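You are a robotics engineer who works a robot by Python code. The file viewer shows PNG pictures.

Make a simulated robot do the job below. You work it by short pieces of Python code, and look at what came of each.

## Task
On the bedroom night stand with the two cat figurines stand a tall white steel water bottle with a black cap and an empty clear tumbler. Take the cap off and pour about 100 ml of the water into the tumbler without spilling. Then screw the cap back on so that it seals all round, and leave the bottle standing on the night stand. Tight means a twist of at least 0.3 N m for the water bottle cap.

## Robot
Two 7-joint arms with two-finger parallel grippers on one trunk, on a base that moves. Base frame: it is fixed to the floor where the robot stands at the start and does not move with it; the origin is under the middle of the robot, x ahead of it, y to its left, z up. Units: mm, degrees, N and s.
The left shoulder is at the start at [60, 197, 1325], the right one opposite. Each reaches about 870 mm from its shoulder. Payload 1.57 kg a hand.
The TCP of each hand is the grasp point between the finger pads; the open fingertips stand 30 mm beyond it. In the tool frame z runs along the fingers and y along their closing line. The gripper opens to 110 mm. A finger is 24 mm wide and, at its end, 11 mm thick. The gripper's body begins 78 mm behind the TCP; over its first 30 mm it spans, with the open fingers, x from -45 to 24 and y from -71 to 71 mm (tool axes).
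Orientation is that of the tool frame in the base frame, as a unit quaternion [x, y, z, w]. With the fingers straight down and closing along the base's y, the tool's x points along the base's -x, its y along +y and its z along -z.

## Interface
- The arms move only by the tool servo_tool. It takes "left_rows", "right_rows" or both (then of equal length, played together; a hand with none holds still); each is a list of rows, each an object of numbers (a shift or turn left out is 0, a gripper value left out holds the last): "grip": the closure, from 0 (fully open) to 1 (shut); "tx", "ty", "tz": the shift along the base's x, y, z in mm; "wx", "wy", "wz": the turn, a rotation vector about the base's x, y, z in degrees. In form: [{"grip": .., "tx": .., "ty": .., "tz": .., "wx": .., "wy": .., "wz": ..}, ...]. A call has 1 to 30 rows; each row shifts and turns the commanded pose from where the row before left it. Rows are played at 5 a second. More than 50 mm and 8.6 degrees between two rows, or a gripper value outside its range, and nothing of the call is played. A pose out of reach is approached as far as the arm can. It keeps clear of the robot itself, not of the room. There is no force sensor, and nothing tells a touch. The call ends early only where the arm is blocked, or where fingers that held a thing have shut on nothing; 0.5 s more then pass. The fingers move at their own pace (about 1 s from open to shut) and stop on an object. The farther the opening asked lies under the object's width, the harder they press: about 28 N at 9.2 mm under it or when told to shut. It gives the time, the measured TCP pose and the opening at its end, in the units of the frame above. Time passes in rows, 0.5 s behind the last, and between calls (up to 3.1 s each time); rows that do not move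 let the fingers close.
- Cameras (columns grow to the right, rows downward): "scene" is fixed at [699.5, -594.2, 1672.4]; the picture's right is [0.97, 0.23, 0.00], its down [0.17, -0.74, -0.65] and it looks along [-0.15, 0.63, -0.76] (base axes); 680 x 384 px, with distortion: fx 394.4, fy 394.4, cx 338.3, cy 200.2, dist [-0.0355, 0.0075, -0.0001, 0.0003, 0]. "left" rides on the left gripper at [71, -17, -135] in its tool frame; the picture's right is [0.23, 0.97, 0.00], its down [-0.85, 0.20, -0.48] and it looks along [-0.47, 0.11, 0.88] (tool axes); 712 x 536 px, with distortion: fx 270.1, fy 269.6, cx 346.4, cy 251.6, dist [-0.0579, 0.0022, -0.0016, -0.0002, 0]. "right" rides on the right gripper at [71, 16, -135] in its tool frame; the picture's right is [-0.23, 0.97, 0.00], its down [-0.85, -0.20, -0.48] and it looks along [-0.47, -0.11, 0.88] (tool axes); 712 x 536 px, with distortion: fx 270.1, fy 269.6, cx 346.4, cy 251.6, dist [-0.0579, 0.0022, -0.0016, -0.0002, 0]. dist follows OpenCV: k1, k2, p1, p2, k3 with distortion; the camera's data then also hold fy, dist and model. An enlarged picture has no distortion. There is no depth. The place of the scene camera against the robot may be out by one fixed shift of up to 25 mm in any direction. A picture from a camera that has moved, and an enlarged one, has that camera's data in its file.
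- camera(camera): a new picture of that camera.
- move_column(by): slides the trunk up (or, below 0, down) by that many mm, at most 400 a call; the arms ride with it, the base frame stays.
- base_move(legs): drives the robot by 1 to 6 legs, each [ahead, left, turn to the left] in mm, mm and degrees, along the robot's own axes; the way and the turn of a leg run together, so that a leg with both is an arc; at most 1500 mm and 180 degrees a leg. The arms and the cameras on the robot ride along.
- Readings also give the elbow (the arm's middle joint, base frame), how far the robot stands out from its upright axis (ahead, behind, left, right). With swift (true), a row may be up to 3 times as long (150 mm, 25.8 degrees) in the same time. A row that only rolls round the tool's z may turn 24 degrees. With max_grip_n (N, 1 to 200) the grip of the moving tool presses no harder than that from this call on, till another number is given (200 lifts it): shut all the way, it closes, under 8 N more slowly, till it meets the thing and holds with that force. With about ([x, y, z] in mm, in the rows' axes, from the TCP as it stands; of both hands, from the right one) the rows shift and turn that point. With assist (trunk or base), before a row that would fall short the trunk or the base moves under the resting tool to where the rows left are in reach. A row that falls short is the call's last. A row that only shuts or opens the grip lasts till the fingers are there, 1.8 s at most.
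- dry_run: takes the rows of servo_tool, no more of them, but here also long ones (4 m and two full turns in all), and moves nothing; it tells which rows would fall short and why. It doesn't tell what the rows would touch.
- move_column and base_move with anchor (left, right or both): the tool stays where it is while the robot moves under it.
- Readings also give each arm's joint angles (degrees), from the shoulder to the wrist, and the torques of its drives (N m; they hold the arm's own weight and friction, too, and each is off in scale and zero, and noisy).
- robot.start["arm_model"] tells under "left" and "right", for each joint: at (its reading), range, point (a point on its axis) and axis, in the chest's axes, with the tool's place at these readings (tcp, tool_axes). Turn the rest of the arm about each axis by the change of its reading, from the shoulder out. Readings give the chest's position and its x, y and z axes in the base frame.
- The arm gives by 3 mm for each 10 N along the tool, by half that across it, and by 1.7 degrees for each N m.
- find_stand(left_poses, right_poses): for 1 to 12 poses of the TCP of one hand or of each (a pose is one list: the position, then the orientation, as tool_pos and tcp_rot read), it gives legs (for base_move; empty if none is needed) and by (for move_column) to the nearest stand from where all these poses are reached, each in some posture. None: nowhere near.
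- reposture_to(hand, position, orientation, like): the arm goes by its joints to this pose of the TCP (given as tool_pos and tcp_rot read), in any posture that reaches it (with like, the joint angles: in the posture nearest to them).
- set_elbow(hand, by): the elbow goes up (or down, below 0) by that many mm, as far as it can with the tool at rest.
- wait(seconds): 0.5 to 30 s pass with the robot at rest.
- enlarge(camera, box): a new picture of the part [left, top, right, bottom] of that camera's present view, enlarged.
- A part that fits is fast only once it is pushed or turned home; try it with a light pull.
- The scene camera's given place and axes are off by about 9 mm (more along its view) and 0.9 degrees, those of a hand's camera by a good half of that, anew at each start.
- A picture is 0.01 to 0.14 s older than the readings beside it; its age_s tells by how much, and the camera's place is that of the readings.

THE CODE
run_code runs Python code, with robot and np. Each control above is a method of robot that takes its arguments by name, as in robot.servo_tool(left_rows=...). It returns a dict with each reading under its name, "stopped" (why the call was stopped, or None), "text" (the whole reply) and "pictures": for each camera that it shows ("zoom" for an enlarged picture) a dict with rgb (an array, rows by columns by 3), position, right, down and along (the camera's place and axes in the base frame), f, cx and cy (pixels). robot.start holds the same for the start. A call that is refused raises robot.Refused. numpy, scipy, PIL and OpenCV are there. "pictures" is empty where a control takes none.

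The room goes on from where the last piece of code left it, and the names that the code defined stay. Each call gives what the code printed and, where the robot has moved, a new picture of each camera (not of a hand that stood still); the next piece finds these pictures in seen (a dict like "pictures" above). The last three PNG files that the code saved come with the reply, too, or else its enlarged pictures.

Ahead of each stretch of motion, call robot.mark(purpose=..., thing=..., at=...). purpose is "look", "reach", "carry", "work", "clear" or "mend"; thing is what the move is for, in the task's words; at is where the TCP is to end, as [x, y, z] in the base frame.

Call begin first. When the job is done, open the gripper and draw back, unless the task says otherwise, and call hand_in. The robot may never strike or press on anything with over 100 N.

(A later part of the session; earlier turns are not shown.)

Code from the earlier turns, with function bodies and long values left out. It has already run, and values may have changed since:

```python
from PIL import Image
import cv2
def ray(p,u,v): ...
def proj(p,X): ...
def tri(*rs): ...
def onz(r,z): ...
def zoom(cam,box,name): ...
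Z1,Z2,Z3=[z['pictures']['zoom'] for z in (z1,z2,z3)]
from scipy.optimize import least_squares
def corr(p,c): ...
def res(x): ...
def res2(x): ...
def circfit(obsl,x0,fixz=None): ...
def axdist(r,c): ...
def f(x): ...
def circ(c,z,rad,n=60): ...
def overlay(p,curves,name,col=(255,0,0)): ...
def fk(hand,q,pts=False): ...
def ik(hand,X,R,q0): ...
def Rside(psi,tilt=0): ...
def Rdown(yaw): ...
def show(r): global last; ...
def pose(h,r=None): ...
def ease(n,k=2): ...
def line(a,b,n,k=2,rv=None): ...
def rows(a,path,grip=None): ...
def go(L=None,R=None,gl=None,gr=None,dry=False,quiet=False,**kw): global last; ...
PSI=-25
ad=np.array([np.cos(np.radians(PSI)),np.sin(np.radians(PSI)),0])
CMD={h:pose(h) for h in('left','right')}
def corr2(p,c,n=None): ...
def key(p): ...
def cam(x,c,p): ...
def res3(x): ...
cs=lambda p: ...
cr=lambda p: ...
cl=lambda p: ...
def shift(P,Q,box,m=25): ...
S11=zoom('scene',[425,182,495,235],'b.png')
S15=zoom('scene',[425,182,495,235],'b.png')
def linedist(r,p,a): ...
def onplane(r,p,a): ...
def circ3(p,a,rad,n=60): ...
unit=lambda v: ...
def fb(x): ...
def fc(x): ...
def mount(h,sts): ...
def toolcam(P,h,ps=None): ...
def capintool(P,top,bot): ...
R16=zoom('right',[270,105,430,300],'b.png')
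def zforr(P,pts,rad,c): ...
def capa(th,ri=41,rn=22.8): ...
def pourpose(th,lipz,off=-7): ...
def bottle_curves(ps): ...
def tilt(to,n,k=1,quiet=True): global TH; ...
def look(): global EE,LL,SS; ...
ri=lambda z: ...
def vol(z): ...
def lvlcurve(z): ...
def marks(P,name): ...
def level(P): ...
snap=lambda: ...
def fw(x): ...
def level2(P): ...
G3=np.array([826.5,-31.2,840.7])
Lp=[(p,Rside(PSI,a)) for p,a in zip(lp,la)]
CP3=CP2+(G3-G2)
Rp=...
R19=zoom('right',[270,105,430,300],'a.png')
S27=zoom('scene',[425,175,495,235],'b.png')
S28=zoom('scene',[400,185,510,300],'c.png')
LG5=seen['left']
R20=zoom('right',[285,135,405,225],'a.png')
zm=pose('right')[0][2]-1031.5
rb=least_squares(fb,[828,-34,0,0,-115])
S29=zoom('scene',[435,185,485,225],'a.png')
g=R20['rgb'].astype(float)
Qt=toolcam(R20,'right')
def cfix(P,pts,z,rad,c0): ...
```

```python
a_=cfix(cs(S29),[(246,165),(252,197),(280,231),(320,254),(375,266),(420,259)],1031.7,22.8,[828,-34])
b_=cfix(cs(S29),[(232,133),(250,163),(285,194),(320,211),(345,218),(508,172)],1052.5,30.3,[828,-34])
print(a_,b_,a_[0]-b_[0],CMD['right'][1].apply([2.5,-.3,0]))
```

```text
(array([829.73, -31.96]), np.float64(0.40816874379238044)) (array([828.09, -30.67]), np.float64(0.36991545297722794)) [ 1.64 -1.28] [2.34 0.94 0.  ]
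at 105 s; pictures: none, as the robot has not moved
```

```python
CP4=CP3+[2.2,.5,0];CP4[2]=1040.7
Ry=CMD['right'][1]
robot.mark(purpose='carry',thing='water bottle cap',at=list(map(float,CP4)))
Rp=[(CP4+[0,0,z],Ry) for z in(42,34,26,19,12,6,2,0)]
Lp=[(G3+[0,0,-z],Rside(PSI)) for z in(.8,1.5,1.5,1.5,1.5,1.5,1.5,1.5)]
r=go(Lp,Rp)
R21=zoom('right',[270,105,430,300],'a.png')
S30=zoom('scene',[425,182,495,235],'b.png')
print(shift(R19,R21,(220,240,460,500)),'cap vs tight',shift(S11,S30,(210,120,280,290)),'vs 354deg',shift(S15,S30,(210,120,280,290)),'shoulder',shift(S11,S30,(130,190,200,330)))
```

```text
t 106.8 stopped None
left [827.9, -32.7, 842.0] [0.153, 0.69, -0.154, 0.69] w 85.9 
  q [4.2, 102.9, 26.5, 80.9, -32.3, -80.1, -24.3] 
  tau [-0.53, -18.05, 5.52, -2.24, -1.54, -2.8, -0.01] elbow [572.5, 203.7, 1125.0]
right [829.2, -32.2, 1041.4] [0.992, 0.13, -0.004, -0.001] w 58.6 
  q [7.5, 66.9, 57.8, 57.7, -52.6, 78.3, -155.5] 
  tau [-0.84, -17.19, 5.67, -4.26, -0.01, -0.42, 0.01] elbow [570.0, -205.8, 1330.0]
chest [222.3, -0.5, 1223.5] [214.9, -0.3, -0.1]
left err [ 1.4 -1.5  2.8] [-0.08  0.02 -0.08]
right err [-1.53  1.4   0.7 ] [ 0.05  0.47 -0.07]
(0, 0, 0.958) cap vs tight (11, -11, 0.961) vs 354deg (10, -5, 0.961) shoulder (1, 4, 0.883)
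at 107 s; pictures: scene, right, left, a.png, b.png
```

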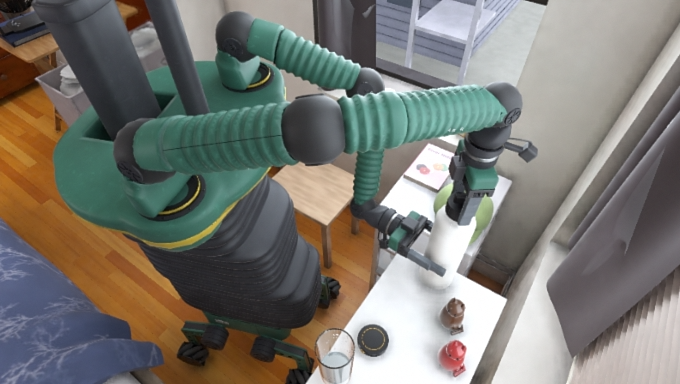

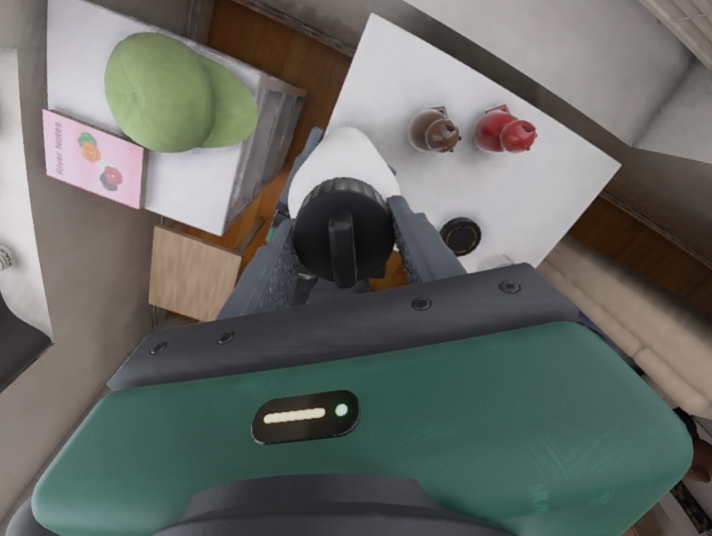

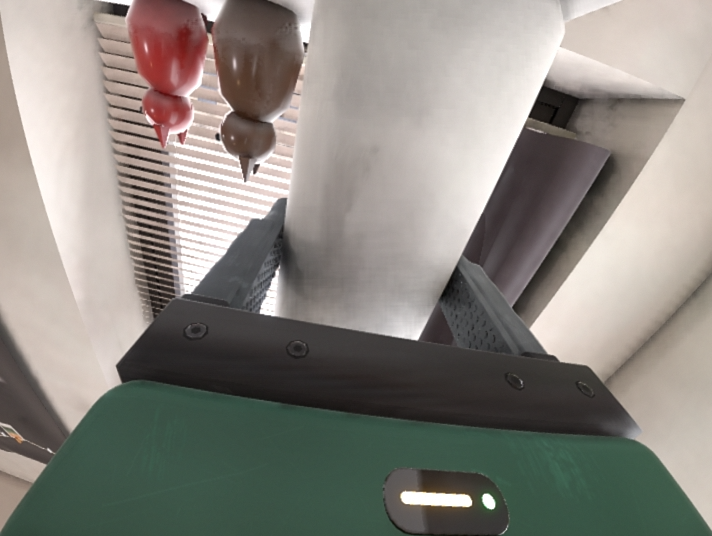

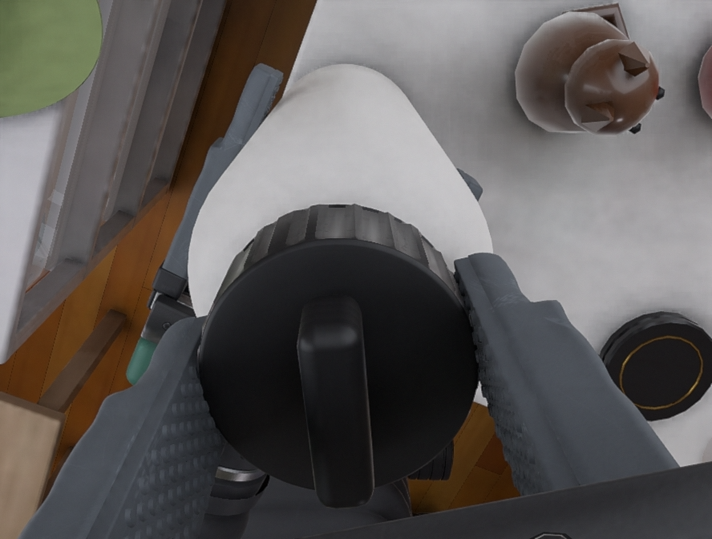

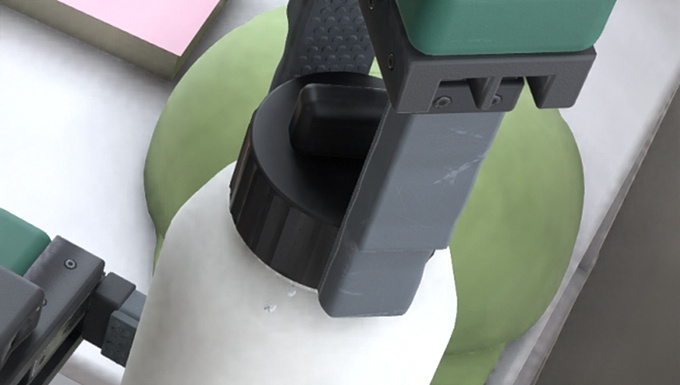

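```python
robot.mark(purpose='work',thing='water bottle cap',at=list(map(float,CP4-[0,0,4])))
def inhand(P,ref):
    g=lambda X:cv2.GaussianBlur(cv2.cvtColor(X['rgb'],cv2.COLOR_RGB2GRAY),(0,0),1.2)
    a,b=np.minimum(g(ref),70),np.minimum(g(P),70);best=None
    for an in np.arange(-40,41,1.):
        t=cv2.warpAffine(a,cv2.getRotationMatrix2D((337,400),an,1),a.shape[::-1])[300:480,265:410]
        _,v,_,loc=cv2.minMaxLoc(cv2.matchTemplate(b[240:539,205:470],t,cv2.TM_CCOEFF_NORMED))
        if best is None or v>best[0]:best=(round(v,2),float(an),loc[0]-60,loc[1]-60)
    return best
Rp=line(CMD['right'],(CP4-[0,0,2.6],None),12,k=2,rv=[0,0,-180])
Lp=[(G3+[0,0,-2.5],Rside(PSI))]*12
r=go(Lp,Rp);turned=180
R22=zoom('right',[270,105,430,300],'a.png')
S31=zoom('scene',[425,182,495,235],'b.png')
print(inhand(R22,R21))
```

```text
t 109.6 stopped None
left [827.5, -32.9, 841.7] [0.154, 0.689, -0.153, 0.691] w 85.9 
  q [4.0, 103.2, 26.4, 80.3, -32.4, -80.0, -24.2] 
  tau [-0.38, -15.77, 4.56, -1.8, -0.95, -1.88, 0.09] elbow [573.4, 201.1, 1125.3]
right [829.1, -32.1, 1037.7] [-0.13, 0.992, -0.001, -0.001] w 58.5 
  q [-2.8, 58.1, 29.7, 58.4, -27.0, 69.3, 14.7] 
  tau [-0.93, -16.89, 2.81, -4.62, 0.37, 0.12, 0.11] elbow [556.8, -166.2, 1364.6]
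chest [221.2, 0.4, 1225.0] [214.9, -0.3, -0.1]
left err [ 1.  -1.7  3.5] [ 0.04 -0.18 -0.08]
right err [-1.63  1.5  -0.4 ] [-0.13  0.1  -0.07]
(0.3, 40.0, -60, -60)
at 110 s; pictures: scene, right, left, a.png, b.png
```

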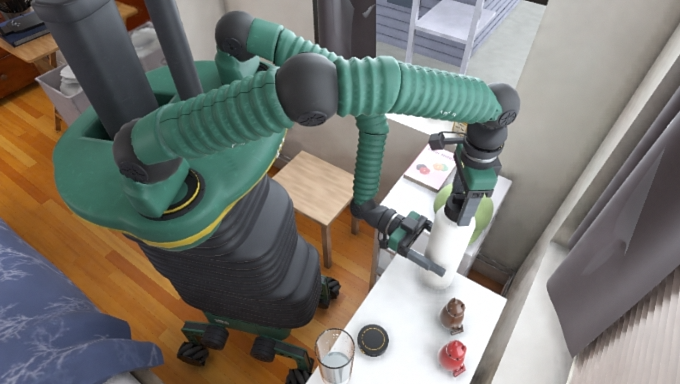

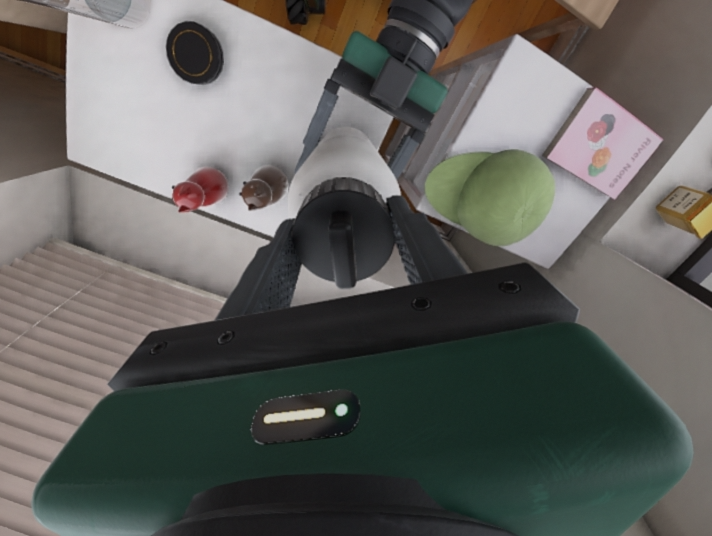

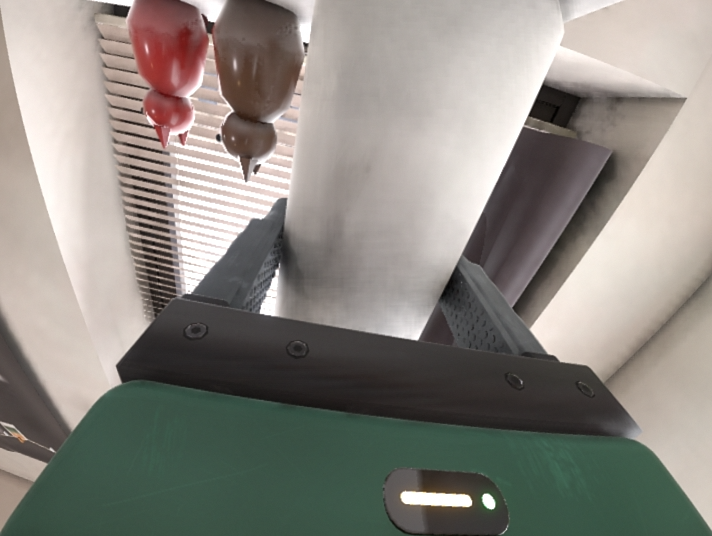

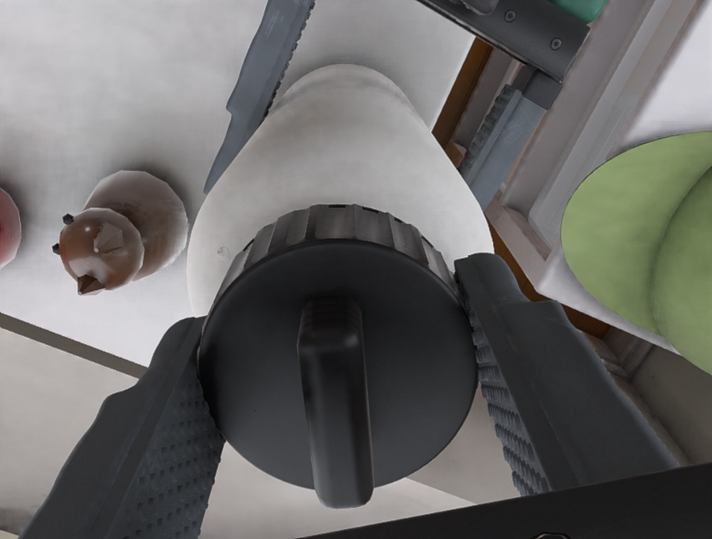

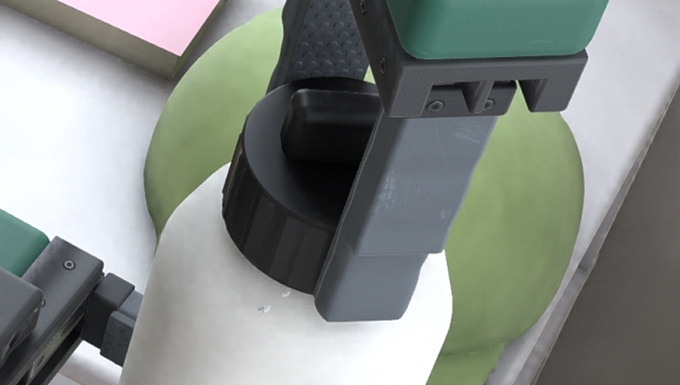

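```python
def screw(deg,n,dz=None):
    global turned
    dz=3.3*deg/360 if dz is None else dz
    r=go(R=line(CMD['right'],(CMD['right'][0]-[0,0,dz],None),n,k=1 if n>2 else 0,rv=[0,0,-deg]),quiet=True);turned+=deg
    p=pose('right')
    print(turned,r['stopped'],'q7',r['right_joint angles'][6],'tau',r['right_joint torques'],'w',r['right_gripper_width'],'err',p[0]-CMD['right'][0],np.degrees((p[1]*CMD['right'][1].inv()).as_rotvec()),'L',r['left_joint torques'])
    return r
for d,n in[(70,5),(24,2),(22,2),(22,2),(22,2)]:
    r=screw(d,n)
    if r['stopped'] or r['right_joint torques'][6]>.4 or r['right_joint angles'][6]>152:break
R23=zoom('right',[270,105,430,300],'a.png')
S32=zoom('scene',[425,182,495,235],'b.png')
```

```text
250 None q7 78.2 tau [-1.88, -18.42, 2.3, -6.31, 0.62, -0.08, 0.16] w 58.5 err [-1.43  0.4  -0.26] [-0.15  0.21  0.13] L [-0.09, -15.99, 4.55, -1.27, -1.1, -1.41, 0.05]
274 None q7 100.4 tau [-1.5, -16.45, 1.51, -5.41, 0.83, -0.44, 0.64] w 58.5 err [-1.43 -0.5   1.66] [-0.19  0.31  0.93] L [-0.31, -15.48, 5.28, -1.68, -0.97, -1.77, 0.11]
at 112 s; pictures: scene, right, left, a.png, b.png
```

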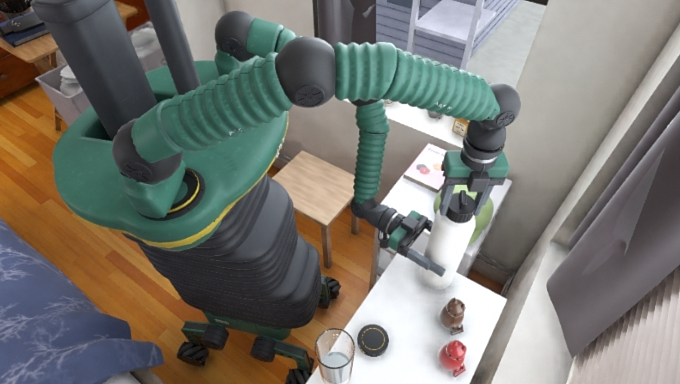

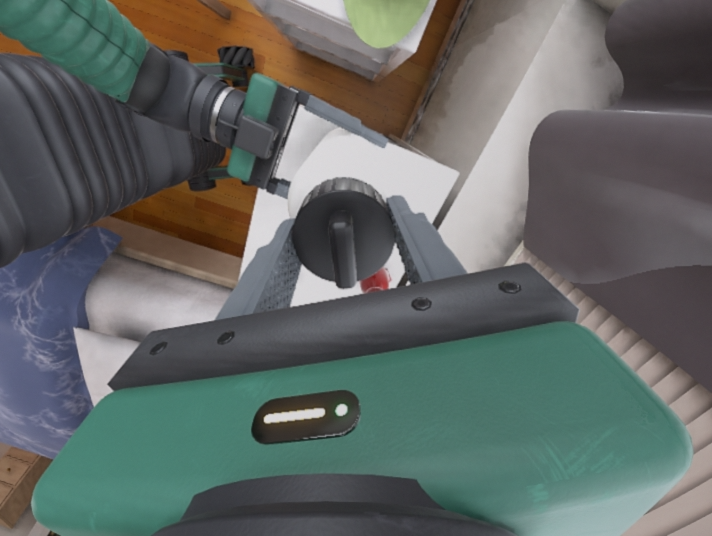

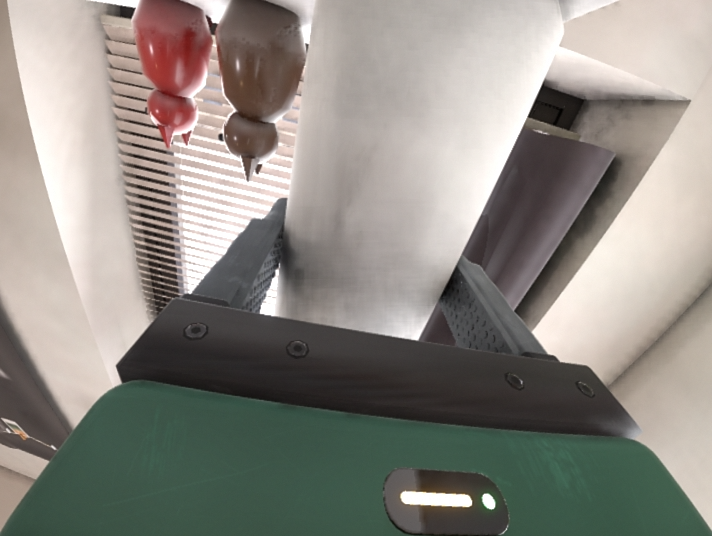

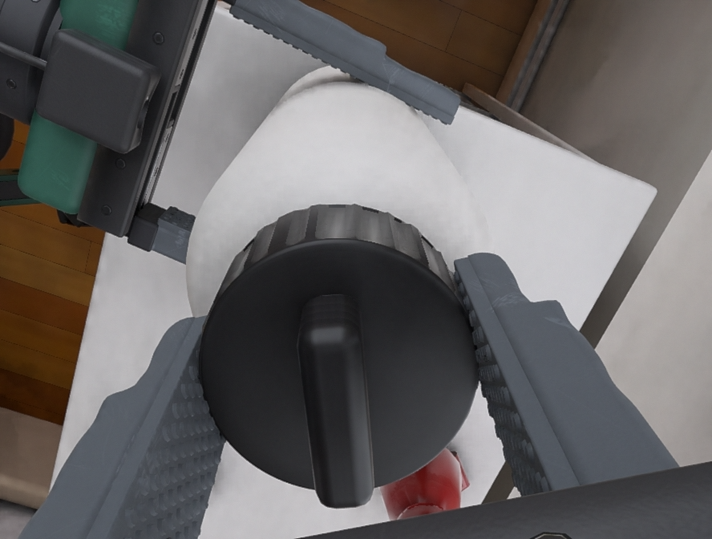

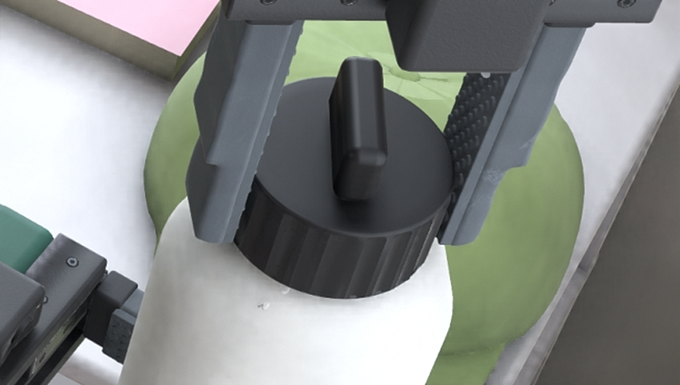

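```python
r=screw(3,1,0)
R24=zoom('right',[270,105,430,300],'a.png')
S33=zoom('scene',[425,182,495,235],'b.png')
```

```text
277 None q7 102.1 tau [-0.19, -16.56, 1.39, -6.72, 0.89, -0.27, 1.08] w 58.5 err [-2.23  2.8   0.06] [-0.26  0.23  2.14] L [-0.91, -15.74, 5.48, -1.29, -0.71, -1.72, 0.01]
at 112 s; pictures: scene, left, a.png, b.png
```

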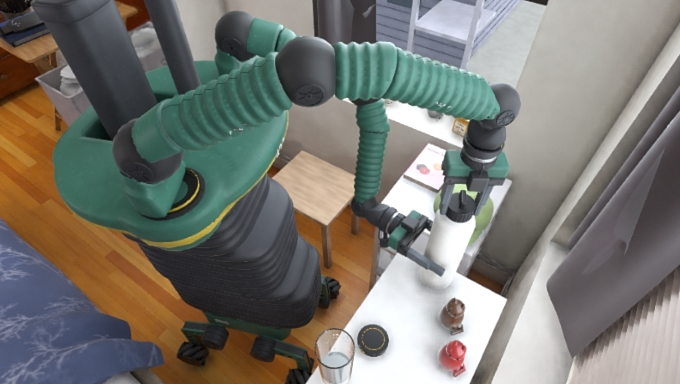

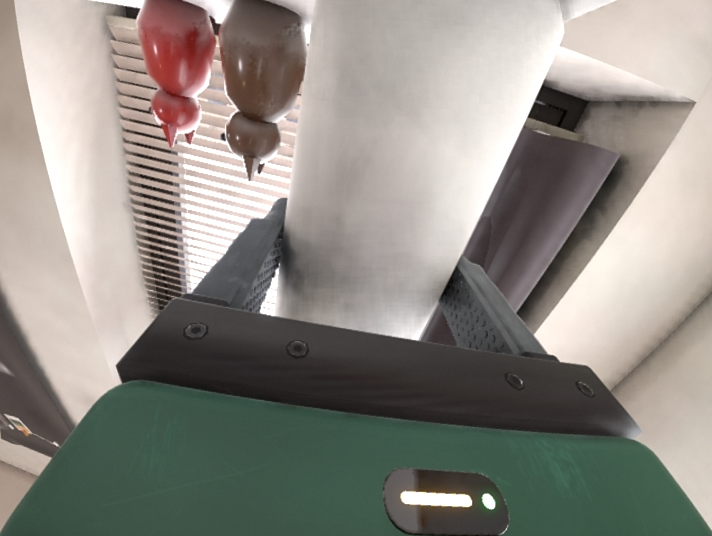

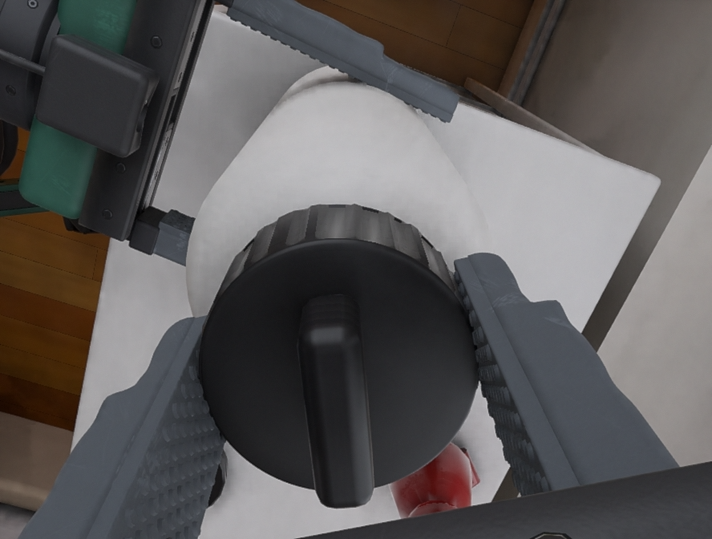

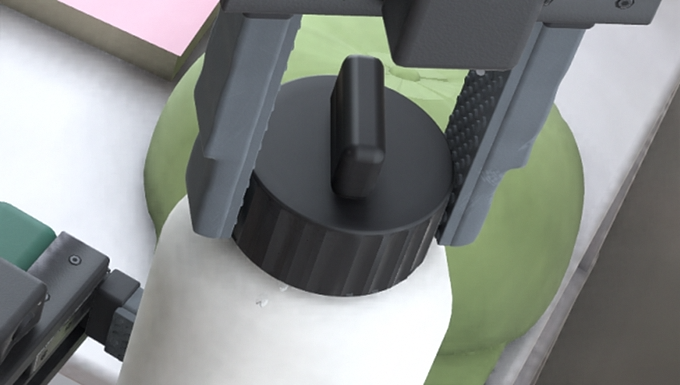

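```python
pr,Rq=CMD['right'];pl,Lq=CMD['left']
endL=pl-110*ad+[0,0,10]
Rp=[(pr+d,Rq) for d in np.array([[0,0,0],[0,0,0],[0,0,12],[0,0,36],[-3,-2,62],[-20,-12,84],[-48,-30,96],[-78,-50,100],[-98,-63,100],[-106,-68,100]],float)]
Lp=[CMD['left']]*2+line(CMD['left'],(endL,Lq),8)
go(Lp,Rp,gl=[1]+[0]*9,gr=0,dry=True)
robot.mark(purpose='clear',thing='water bottle',at=list(map(float,endL)))
r=go(Lp,Rp,gl=[1]+[0]*9,gr=0)
F1=zoom('scene',[290,170,530,384],'a.png')
F2=zoom('scene',[425,187,495,230],'b.png')
F3=zoom('scene',[290,310,410,384],'c.png')
for nme,bx in{'brown':(385,222,445,298),'red':(385,300,445,375),'puck':(243,272,303,335),'tumbler':(165,278,240,325)}.items():print(nme,shift(Z1,F1,bx))
```

```text
every row is in reach
t 116.1 stopped None
left [727.5, 12.4, 849.1] [0.154, 0.69, -0.153, 0.69] w 109.9 
  q [10.7, 101.9, 20.7, 101.7, -37.6, -96.6, -30.8] 
  tau [-0.03, -12.25, 3.5, 0.58, -0.73, -1.18, -0.02] elbow [568.5, 241.4, 1128.7]
right [722.5, -98.5, 1137.4] [0.656, 0.755, -0.001, 0.0] w 109.6 
  q [-3.4, 25.1, 12.3, 92.6, -6.0, 62.9, 99.3] 
  tau [-0.25, -13.28, 0.82, -5.74, 0.01, 0.02, 0.06] elbow [439.3, -179.3, 1491.5]
chest [219.3, -0.8, 1225.8] [214.8, -0.3, -0.1]
left err [ 0.69 -2.89  0.9 ] [ 0.08 -0.02 -0.08]
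right err [-2.23  3.1   0.16] [-0.09  0.08  0.03]
brown (0, 0, 0.998)
red (0, 0, 0.998)
puck (0, 0, 0.998)
tumbler (0, 0, 0.971)
at 116 s; pictures: scene, right, left, a.png, b.png, c.png
```

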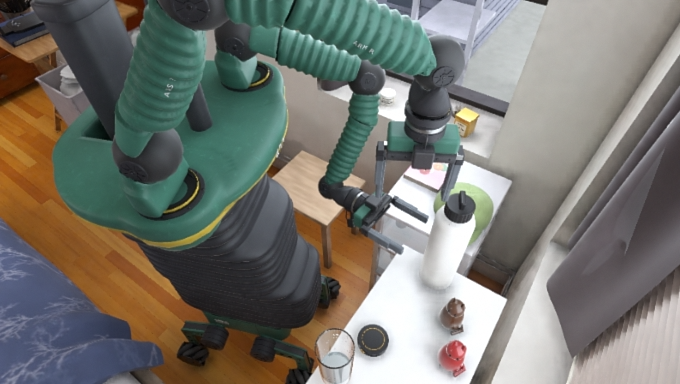

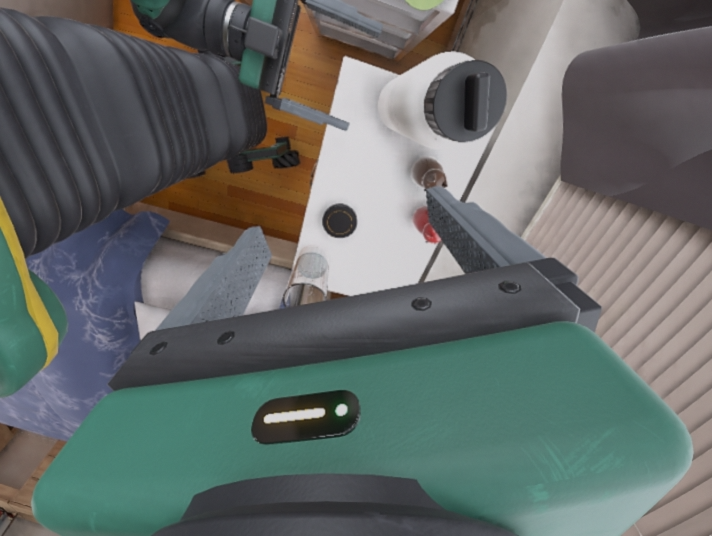

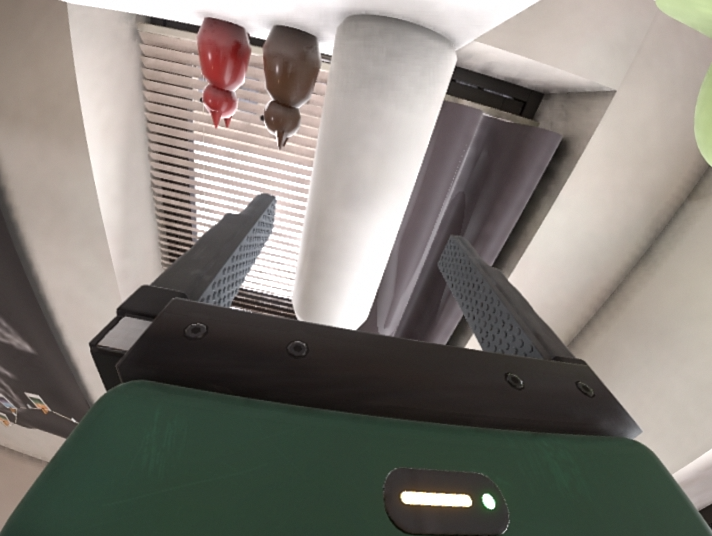

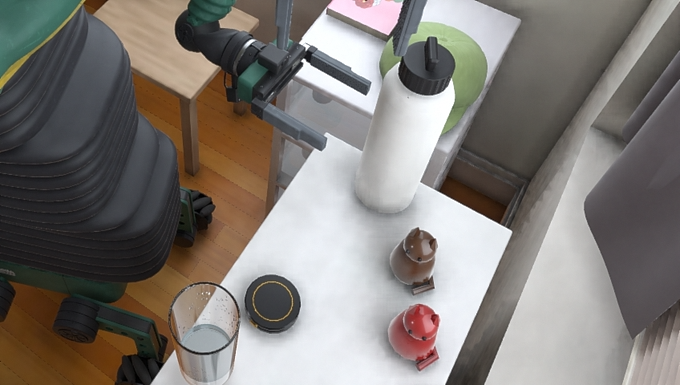

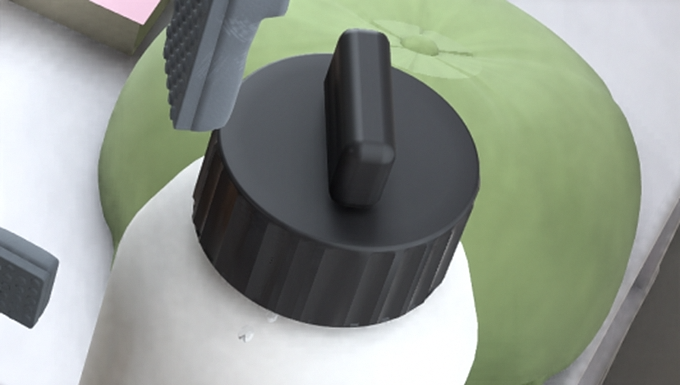

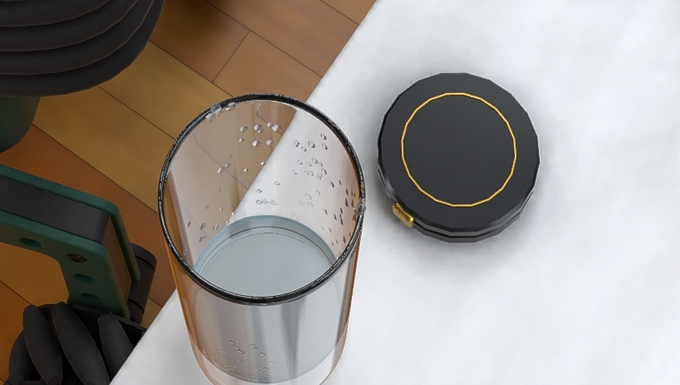

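Request:
hand_in()

```text
Handed in.
```

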